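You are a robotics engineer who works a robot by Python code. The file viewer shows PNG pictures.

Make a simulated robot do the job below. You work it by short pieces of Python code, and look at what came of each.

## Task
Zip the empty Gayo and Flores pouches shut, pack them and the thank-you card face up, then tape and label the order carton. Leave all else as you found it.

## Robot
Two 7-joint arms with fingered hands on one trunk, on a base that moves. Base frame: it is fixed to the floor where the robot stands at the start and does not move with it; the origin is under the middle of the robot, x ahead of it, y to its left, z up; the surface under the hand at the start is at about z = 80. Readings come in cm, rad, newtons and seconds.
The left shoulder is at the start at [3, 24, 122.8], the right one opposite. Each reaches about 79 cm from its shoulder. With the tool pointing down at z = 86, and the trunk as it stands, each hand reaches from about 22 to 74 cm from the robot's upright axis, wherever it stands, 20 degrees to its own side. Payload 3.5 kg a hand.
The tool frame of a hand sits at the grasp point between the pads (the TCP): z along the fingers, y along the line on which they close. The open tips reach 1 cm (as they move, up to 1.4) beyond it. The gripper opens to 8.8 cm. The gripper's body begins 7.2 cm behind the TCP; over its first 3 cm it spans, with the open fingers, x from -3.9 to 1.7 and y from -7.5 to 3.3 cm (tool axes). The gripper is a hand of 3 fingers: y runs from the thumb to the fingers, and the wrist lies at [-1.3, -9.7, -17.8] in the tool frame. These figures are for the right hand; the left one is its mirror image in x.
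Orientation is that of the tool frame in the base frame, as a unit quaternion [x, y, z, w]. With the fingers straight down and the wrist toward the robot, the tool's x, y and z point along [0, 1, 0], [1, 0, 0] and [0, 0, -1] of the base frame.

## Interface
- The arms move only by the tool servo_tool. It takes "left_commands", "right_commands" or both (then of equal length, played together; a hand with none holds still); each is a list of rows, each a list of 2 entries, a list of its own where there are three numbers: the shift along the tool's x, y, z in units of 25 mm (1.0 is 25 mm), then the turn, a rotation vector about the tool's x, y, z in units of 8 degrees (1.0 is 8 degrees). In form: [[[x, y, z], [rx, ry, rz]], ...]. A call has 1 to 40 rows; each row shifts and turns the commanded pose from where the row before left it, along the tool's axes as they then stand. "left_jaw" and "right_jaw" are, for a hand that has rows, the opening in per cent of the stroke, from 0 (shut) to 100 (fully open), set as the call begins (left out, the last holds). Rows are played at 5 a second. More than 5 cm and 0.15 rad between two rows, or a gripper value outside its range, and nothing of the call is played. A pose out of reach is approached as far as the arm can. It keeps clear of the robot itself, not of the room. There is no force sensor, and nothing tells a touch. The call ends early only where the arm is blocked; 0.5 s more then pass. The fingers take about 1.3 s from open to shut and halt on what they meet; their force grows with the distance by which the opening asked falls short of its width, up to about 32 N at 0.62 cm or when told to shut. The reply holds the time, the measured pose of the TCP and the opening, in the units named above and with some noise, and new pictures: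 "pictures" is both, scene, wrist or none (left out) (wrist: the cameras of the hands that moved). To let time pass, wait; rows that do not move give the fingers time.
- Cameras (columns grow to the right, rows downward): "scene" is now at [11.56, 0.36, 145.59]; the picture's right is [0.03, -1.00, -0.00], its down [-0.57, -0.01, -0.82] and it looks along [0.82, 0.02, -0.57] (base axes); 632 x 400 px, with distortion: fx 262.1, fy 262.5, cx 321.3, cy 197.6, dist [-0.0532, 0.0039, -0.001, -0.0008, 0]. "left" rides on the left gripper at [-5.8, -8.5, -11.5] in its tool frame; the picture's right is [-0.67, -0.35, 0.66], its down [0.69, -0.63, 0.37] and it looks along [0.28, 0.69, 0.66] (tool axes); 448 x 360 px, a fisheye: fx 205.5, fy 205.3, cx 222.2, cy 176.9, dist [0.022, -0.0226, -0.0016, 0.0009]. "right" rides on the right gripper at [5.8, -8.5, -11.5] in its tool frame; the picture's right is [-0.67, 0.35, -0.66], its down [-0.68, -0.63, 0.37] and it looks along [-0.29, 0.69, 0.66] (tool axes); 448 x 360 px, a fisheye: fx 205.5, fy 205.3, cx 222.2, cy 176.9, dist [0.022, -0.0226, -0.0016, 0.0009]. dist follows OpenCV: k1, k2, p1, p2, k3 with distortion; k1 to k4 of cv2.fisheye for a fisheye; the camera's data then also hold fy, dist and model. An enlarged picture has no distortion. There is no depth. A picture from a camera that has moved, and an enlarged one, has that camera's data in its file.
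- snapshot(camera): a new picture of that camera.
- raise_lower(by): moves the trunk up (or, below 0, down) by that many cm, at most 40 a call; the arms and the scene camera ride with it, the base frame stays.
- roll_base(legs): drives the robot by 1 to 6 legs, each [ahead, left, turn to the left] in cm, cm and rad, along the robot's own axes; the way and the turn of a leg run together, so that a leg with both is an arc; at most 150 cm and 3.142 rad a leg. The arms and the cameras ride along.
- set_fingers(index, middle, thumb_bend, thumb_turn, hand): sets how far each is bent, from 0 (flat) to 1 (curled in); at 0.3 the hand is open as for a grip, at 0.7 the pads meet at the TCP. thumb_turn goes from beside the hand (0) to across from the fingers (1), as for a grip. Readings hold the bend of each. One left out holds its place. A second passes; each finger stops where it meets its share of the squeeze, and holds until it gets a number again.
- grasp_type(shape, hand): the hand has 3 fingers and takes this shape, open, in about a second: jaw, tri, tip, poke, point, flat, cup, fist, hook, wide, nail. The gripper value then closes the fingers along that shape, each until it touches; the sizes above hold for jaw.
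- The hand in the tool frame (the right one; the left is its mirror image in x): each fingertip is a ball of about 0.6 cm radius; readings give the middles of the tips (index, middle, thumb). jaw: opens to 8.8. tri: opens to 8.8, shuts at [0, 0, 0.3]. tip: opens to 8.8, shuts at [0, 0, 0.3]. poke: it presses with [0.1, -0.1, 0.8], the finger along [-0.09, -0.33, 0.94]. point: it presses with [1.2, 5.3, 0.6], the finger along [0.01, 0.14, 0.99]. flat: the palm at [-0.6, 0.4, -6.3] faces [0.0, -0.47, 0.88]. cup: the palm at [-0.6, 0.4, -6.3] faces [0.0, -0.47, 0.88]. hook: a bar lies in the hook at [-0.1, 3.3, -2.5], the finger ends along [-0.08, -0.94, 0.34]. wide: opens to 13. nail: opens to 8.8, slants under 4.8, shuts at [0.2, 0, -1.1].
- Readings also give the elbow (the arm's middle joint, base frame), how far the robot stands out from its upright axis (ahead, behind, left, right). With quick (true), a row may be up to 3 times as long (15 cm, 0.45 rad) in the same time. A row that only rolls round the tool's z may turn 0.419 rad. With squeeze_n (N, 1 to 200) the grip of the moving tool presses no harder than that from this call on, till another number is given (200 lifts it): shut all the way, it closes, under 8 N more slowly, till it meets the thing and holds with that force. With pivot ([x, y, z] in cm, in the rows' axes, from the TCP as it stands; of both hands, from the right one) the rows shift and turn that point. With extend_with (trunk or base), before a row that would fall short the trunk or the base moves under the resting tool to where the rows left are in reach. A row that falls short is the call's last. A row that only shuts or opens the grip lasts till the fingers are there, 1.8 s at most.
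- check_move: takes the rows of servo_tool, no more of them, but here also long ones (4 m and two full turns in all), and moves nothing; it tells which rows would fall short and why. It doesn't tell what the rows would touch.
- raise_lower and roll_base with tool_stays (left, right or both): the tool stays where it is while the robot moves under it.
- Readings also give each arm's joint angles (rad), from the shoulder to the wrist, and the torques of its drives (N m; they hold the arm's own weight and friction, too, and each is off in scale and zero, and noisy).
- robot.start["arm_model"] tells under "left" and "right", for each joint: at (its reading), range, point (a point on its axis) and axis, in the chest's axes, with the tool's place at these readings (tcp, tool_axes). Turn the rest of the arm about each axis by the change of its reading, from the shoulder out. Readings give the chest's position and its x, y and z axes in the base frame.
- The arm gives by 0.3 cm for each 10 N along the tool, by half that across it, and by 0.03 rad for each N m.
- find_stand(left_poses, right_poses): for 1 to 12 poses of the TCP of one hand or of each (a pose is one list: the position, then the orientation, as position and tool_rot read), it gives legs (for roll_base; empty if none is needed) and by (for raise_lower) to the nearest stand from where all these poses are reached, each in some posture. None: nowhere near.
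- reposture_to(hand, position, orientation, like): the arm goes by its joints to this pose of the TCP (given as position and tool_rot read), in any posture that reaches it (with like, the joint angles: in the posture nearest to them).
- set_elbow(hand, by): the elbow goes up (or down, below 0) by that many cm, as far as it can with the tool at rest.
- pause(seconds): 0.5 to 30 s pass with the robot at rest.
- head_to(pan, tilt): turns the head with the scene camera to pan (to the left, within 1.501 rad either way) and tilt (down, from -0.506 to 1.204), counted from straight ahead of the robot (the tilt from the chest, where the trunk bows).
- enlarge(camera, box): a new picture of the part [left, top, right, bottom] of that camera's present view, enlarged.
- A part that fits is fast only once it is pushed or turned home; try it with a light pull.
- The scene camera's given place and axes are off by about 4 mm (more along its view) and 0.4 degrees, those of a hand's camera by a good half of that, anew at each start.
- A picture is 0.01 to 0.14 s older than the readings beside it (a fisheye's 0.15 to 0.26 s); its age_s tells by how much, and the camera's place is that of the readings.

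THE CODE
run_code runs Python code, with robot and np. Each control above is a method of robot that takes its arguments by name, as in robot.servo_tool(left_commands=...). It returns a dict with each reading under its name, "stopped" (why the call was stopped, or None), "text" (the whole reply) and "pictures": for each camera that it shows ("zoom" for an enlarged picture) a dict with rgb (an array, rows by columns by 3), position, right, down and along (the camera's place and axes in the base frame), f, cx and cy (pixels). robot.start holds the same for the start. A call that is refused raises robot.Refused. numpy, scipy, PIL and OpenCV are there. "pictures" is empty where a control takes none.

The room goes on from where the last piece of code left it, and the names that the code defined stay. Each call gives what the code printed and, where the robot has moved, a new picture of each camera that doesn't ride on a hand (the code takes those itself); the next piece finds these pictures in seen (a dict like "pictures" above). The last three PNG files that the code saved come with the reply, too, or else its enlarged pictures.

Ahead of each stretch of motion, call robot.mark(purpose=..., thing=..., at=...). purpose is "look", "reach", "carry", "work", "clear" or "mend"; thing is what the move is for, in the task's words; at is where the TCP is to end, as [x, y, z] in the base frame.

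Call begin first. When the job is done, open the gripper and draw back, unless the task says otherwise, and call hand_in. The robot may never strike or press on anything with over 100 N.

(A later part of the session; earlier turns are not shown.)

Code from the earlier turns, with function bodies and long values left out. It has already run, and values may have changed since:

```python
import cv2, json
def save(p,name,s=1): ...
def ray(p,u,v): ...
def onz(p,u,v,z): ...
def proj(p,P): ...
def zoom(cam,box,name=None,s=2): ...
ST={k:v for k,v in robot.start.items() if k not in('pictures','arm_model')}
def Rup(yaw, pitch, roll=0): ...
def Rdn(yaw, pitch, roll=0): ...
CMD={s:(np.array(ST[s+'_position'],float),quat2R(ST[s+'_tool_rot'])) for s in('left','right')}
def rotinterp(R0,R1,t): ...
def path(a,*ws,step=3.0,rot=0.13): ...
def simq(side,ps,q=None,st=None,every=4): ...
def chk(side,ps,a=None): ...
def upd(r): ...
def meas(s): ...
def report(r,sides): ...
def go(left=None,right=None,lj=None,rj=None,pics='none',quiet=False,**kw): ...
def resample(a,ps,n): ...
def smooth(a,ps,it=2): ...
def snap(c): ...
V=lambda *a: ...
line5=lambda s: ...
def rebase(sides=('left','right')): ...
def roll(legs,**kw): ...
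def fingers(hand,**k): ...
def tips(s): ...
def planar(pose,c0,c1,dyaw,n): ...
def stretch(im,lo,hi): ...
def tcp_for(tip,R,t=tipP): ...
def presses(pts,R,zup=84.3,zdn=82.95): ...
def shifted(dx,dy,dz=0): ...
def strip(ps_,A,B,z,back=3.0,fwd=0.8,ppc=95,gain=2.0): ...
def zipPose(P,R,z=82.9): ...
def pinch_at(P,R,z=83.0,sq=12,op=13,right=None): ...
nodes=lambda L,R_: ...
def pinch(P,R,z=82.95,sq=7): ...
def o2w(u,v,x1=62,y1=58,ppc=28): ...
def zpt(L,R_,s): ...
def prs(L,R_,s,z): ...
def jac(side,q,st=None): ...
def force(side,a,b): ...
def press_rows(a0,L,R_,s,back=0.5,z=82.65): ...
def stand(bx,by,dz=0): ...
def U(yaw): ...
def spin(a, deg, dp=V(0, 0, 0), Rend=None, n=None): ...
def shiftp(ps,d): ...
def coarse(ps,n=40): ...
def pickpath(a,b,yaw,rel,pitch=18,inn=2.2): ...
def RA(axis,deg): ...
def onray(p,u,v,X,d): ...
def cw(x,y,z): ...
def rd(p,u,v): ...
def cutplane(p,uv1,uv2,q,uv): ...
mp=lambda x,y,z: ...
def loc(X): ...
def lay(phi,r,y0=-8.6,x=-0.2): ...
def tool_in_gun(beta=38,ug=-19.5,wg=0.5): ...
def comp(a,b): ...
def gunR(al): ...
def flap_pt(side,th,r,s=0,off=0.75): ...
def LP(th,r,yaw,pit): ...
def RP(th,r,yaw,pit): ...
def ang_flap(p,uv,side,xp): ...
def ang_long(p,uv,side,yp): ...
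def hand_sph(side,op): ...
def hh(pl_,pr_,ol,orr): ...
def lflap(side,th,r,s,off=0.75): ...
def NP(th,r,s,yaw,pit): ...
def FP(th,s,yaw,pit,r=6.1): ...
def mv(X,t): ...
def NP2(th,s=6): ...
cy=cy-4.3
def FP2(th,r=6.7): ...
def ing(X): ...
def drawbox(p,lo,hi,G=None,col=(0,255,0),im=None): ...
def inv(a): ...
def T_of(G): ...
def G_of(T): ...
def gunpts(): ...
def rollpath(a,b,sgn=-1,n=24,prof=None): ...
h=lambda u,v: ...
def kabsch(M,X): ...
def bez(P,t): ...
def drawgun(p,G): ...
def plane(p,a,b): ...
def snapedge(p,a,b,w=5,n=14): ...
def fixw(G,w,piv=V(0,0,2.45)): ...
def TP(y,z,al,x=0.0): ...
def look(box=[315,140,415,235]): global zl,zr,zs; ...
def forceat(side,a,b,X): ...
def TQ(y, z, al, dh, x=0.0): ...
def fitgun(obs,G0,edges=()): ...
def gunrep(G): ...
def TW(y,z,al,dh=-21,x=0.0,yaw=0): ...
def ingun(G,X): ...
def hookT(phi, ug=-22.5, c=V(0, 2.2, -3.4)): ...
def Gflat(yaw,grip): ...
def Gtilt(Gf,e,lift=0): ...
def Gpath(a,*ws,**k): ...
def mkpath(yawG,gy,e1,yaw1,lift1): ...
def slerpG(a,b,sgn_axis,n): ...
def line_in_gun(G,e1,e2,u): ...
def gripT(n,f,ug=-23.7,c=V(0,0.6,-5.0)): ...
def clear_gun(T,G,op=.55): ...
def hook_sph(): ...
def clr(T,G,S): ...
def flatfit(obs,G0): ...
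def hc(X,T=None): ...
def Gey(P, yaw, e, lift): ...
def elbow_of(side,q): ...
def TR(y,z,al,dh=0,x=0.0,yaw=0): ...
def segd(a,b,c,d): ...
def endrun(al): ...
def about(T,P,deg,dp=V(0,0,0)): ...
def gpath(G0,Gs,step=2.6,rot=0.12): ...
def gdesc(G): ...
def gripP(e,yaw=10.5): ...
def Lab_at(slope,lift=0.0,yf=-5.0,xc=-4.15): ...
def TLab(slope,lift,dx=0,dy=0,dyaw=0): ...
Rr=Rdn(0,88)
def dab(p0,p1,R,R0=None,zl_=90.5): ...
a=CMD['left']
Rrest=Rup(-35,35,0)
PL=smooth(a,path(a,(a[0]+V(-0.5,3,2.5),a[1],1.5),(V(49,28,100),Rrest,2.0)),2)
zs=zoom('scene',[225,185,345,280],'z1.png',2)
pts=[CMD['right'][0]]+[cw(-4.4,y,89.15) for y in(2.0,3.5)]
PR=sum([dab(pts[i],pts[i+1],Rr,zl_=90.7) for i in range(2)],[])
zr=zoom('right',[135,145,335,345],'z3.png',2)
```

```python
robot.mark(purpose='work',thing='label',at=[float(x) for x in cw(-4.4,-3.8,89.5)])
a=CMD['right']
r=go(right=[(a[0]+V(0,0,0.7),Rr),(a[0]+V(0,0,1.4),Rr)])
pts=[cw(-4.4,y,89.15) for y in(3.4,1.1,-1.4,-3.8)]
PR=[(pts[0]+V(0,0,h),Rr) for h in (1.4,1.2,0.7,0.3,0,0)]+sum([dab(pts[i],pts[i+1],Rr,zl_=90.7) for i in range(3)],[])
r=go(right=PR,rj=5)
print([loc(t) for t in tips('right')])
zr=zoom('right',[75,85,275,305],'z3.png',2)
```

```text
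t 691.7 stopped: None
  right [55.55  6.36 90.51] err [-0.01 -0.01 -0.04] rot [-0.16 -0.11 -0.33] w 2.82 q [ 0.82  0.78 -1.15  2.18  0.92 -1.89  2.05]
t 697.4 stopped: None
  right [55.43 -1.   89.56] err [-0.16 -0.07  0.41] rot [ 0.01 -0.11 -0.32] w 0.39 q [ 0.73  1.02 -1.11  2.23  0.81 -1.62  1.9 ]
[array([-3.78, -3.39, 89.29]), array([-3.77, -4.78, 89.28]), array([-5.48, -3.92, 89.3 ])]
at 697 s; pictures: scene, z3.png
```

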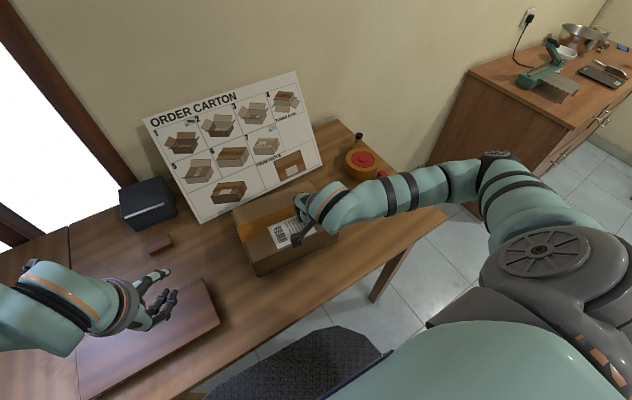

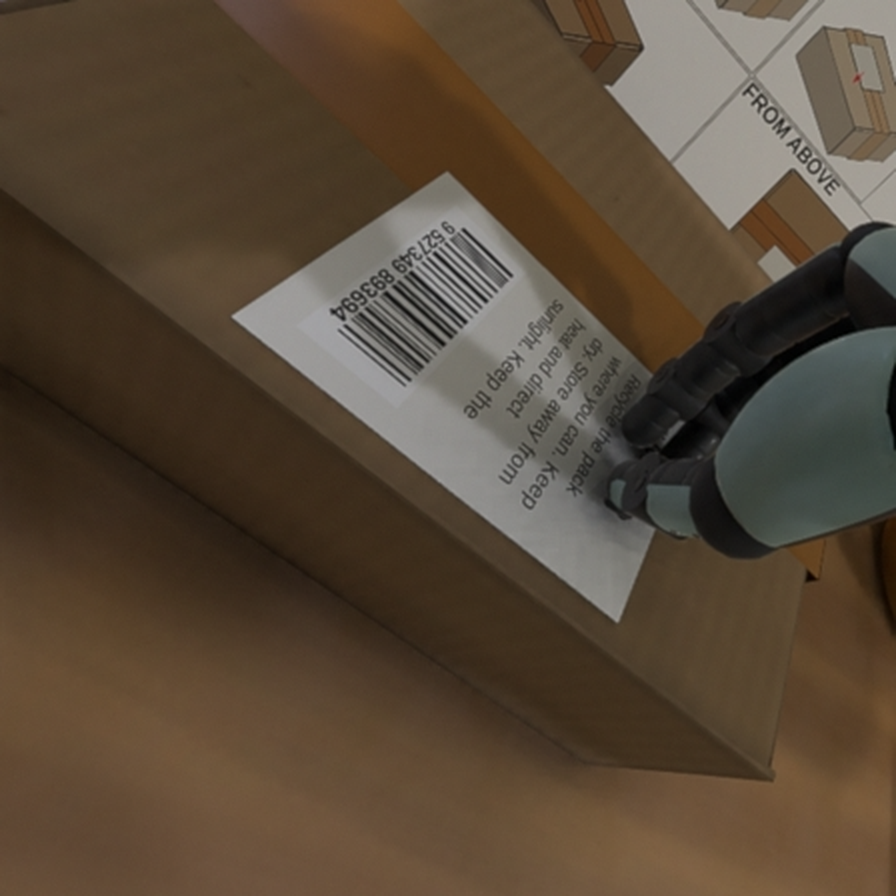

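```python
Pend=V(47,-24,101)
robot.mark(purpose='clear',thing='order carton',at=[float(x) for x in Pend])
a=CMD['right']
r=go(right=[(a[0]+V(0,0,0.8),Rr),(a[0]+V(0,0,2.0),Rr)])
a=CMD['right']
PR=smooth(a,path(a,(a[0]+V(0,-2,3),Rr,1.8),(V(52,-16,99),Rdn(5,86)),(Pend,Rdn(10,85))),2); simq('right',PR,every=4)
r=go(right=PR,rj=100)
pr_=snap('right'); save(pr_,'r.png',2); pl_=snap('left'); save(pl_,'l.png',2)
zs=zoom('scene',[225,175,345,280],'z1.png',2)
```

```text
t 698.2 stopped: None
  right [55.35 -0.87 91.09] err [-0.24  0.06 -0.06] rot [-0.16 -0.11 -0.33] w 0.48 q [ 0.76  1.04 -1.11  2.27  0.87 -1.65  1.93]
0 [55.59 -1.59 92.15] [ 0.78  1.07 -1.09  2.27  0.91 -1.63  1.9 ] 0.0
4 [54.15 -8.16 96.09] [ 0.73  1.39 -1.    2.39  0.94 -1.37  1.74] 0.0
8 [ 50.72 -17.96  99.47] [ 0.6   1.91 -0.99  2.42  0.8  -0.7   1.48] 0.0
11 [ 47. -24. 101.] [ 0.61  2.19 -1.19  2.38  0.54 -0.22  1.4 ] 0.0
t 701.5 stopped: None
  right [ 46.56 -23.89 101.26] err [-0.44  0.11  0.26] rot [-0.42  0.08 -0.6 ] w 8.08 q [ 0.55  2.22 -1.15  2.4   0.41 -0.22  1.54]
at 702 s; pictures: scene, r.png, l.png, z1.png
```

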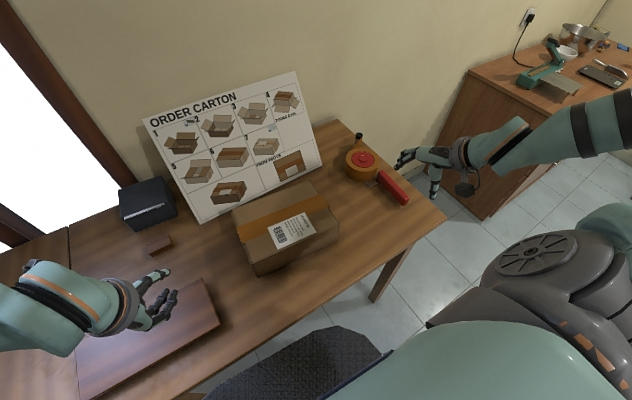

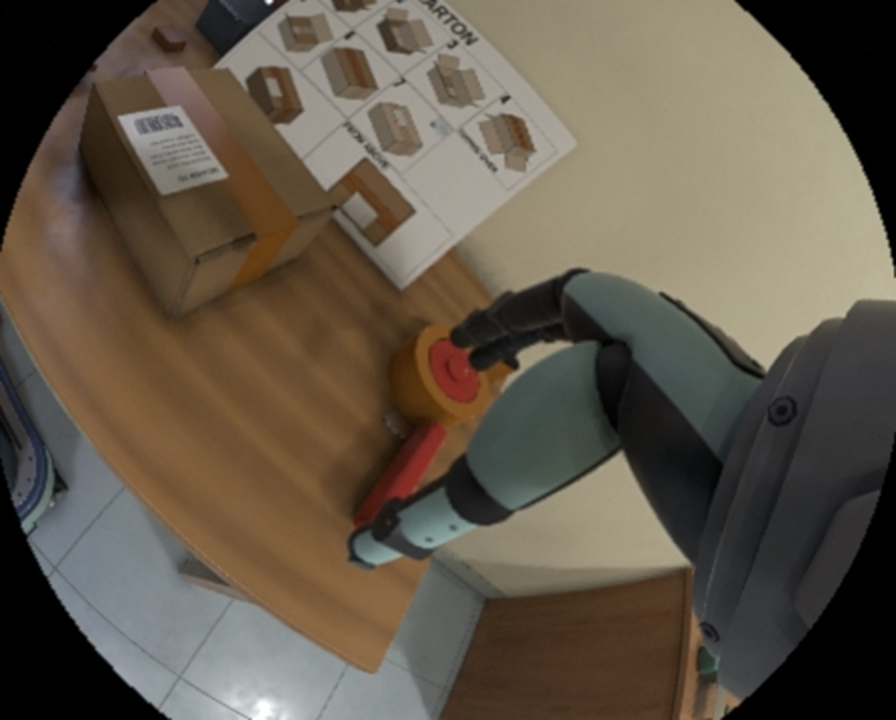

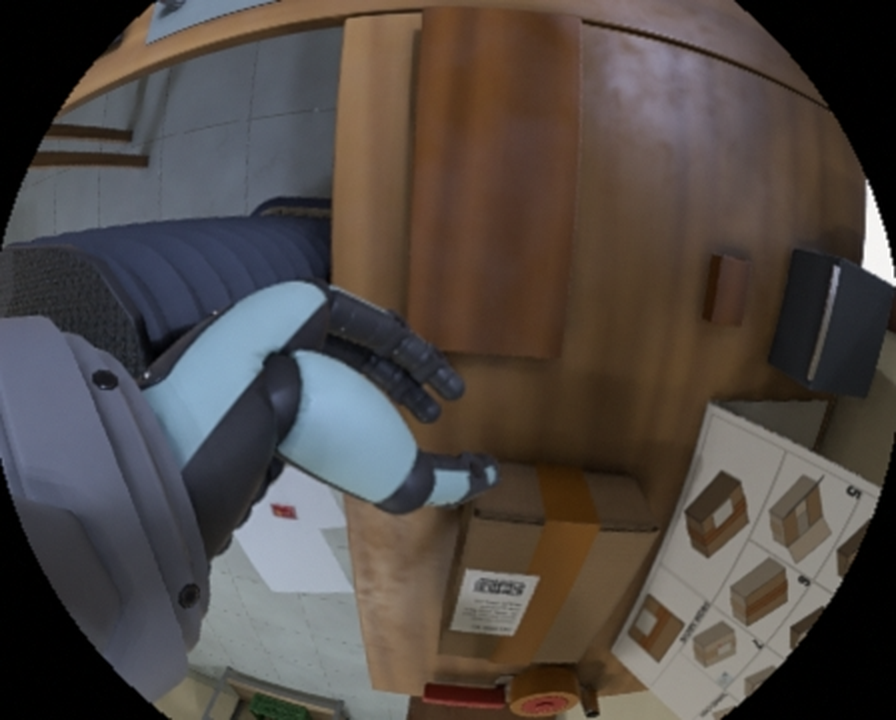

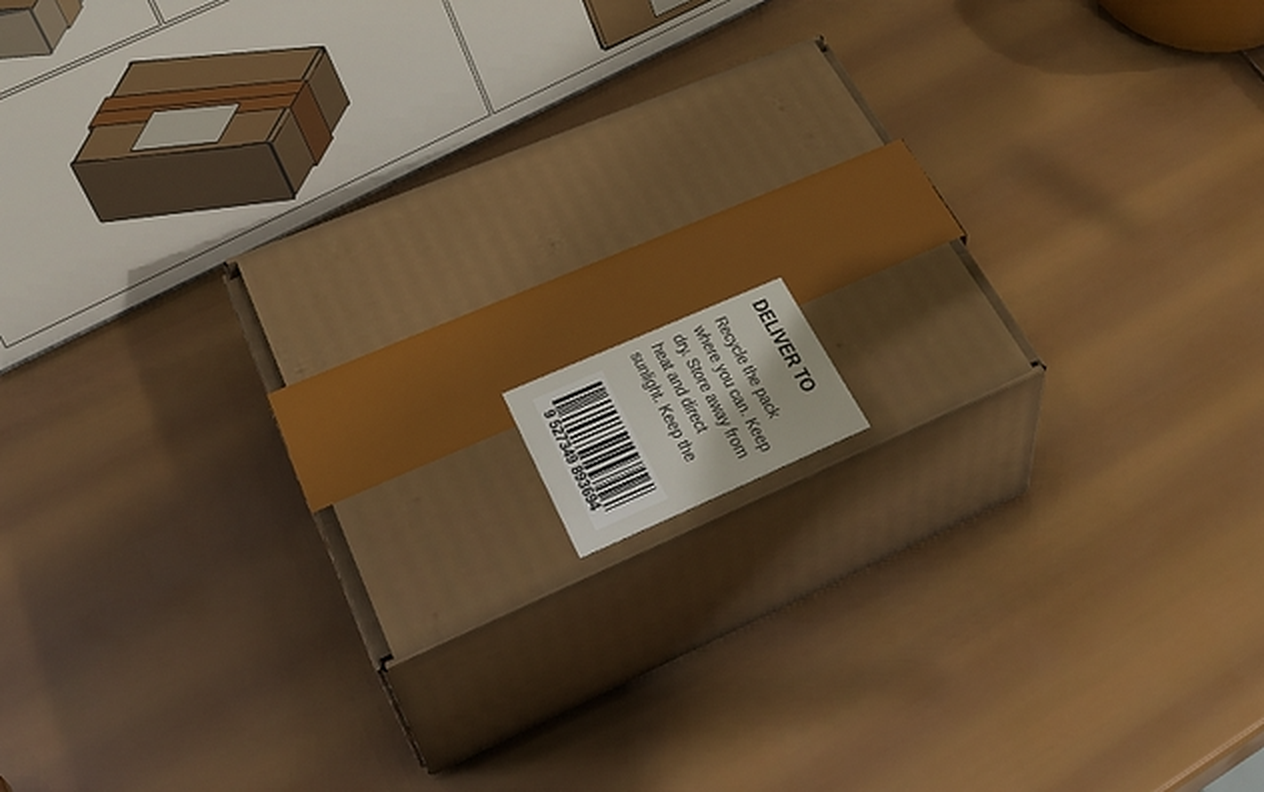

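```python
z1=zoom('right',[70,80,175,170],'z1.png',2)
z2=zoom('left',[225,215,335,300],'z2.png',2)
p0=robot.start['pictures']['scene']; ps_=snap('scene')
def top(p,z=80,x0=30,x1=105,y0=-48,y1=75,s=6):
    xs=np.arange(x1,x0,-1/s); ys=np.arange(y1,y0,-1/s); X,Y=np.meshgrid(xs,ys,indexing='ij')
    uv=proj(p,np.c_[X.ravel(),Y.ravel(),np.full(X.size,z)]).astype(np.float32)
    return cv2.remap(p['rgb'],uv[:,0].reshape(X.shape),uv[:,1].reshape(X.shape),cv2.INTER_CUBIC)
save(np.vstack([top(p0),top(ps_)]),'z3.png')
```

```text
at 705 s; pictures: z1.png, z2.png, z3.png
```

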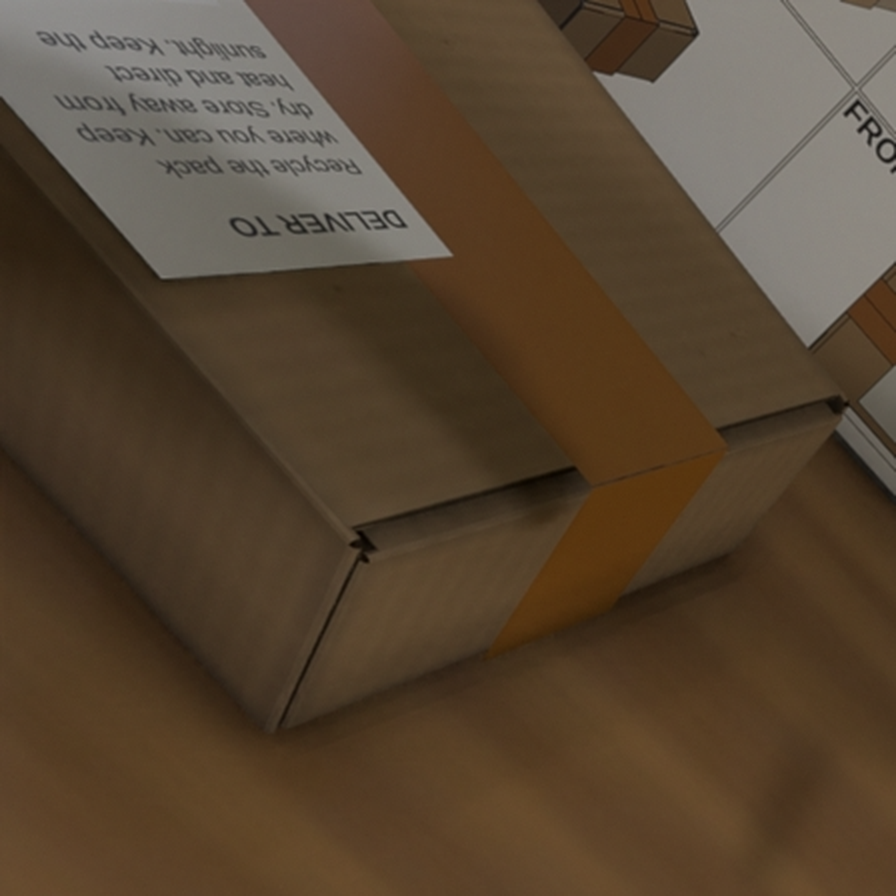

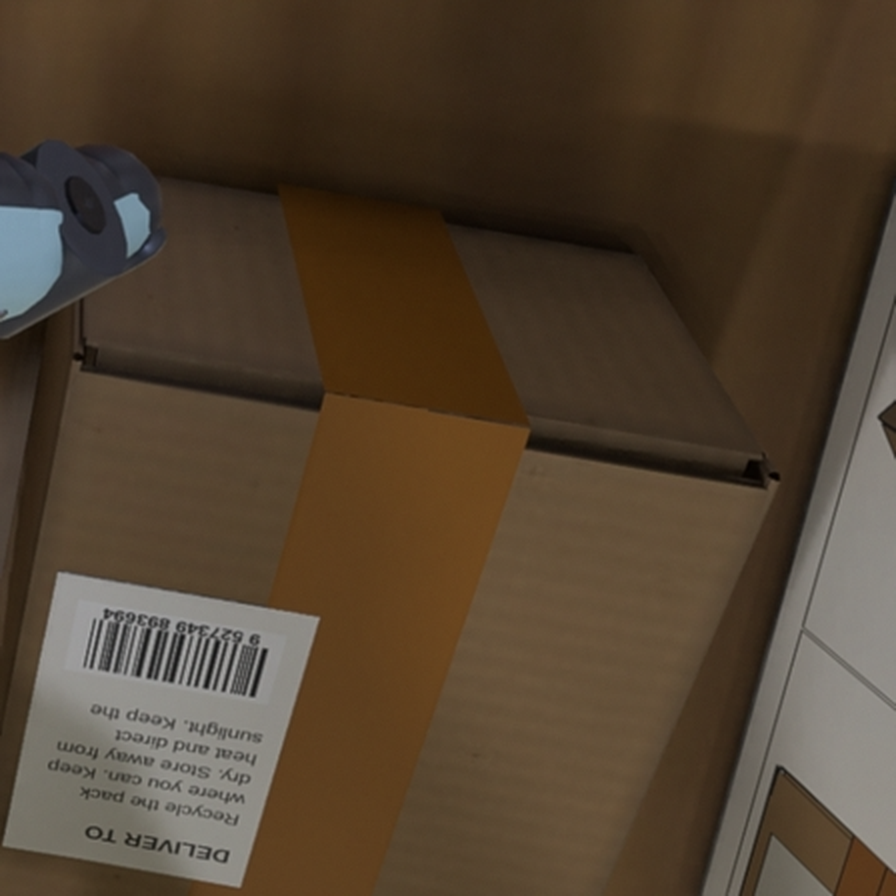

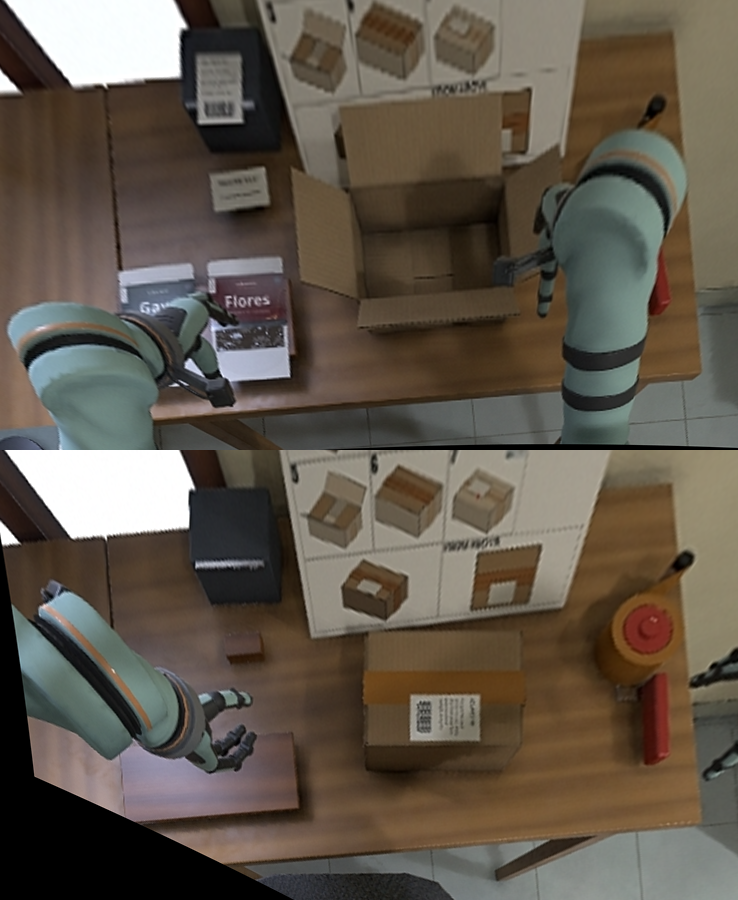

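```python
n=U(cy+90)
def onwall(p,u,v,y):
    w=ray(p,u,v); o=np.array(p['position'],float); t=((cw(0,y,0)-o)@n)/(w@n); return loc(o+t*w)
print('left',[onwall(z2,u,v,11.5) for u,v in[(279,186),(441,211),(325,393),(530,428)]],'foot',onwall(z2,634,253,11.2))
print('right',[onwall(z1,u,v,-11.8) for u,v in[(487,658),(610,608),(590,487),(727,450)]],'foot',onwall(z1,280,730,-11.5))
print('label',[loc(onz(zs,u,v,88.6)) for u,v in[(502,393),(581,558),(871,426),(780,277)]],'flap edge',loc(onz(zs,382,670,88.5)),loc(onz(zs,1045,368,88.5)))
robot.mark(purpose='clear',thing='order carton',at=[47.0,29.0,101.0])
a=CMD['left']
r=go(left=path(a,(a[0]+V(0,2,0.5),a[1],0.4)),lj=100)
print(ST['left_width'],ST['right_width'])
```

```text
left [array([-2.81, 11.5 , 80.16]), array([ 1.94, 11.5 , 80.14]), array([-2.85, 11.5 , 88.58]), array([ 1.86, 11.5 , 88.64])] foot [ 7.56 11.2  80.29]
right [array([ -2.47, -11.8 ,  80.37]), array([  2.2 , -11.8 ,  80.31]), array([ -2.89, -11.8 ,  88.92]), array([  2.11, -11.8 ,  88.67])] foot [ -8.3 -11.5  80.4]
label [array([-1.35,  4.65, 88.6 ]), array([-7.95,  4.68, 88.6 ]), array([-7.95, -5.32, 88.6 ]), array([-1.38, -5.31, 88.6 ])] flap edge [-8.54 11.2  88.5 ] [ -8.6  -11.46  88.5 ]
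t 706.8 stopped: None
  left [ 48.88  29.87 100.34] err [-0.12 -0.13 -0.16] rot [-0.01  0.16 -0.01] w 8.24 q [ 2.35  0.71 -2.55  2.51  0.72 -0.51 -0.97]
8.24 8.08
at 707 s; pictures: scene
```

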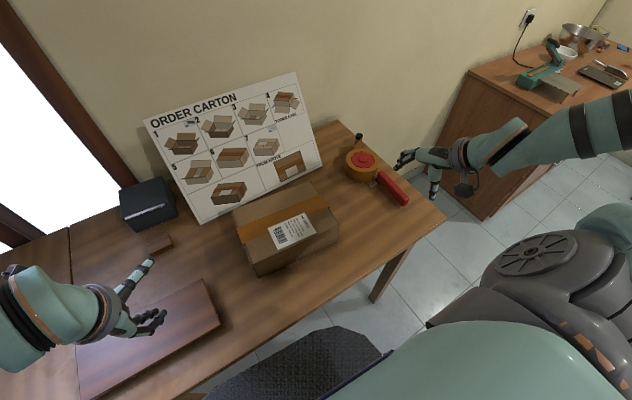

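Request:
hand_in()

```text
Handed in.
```

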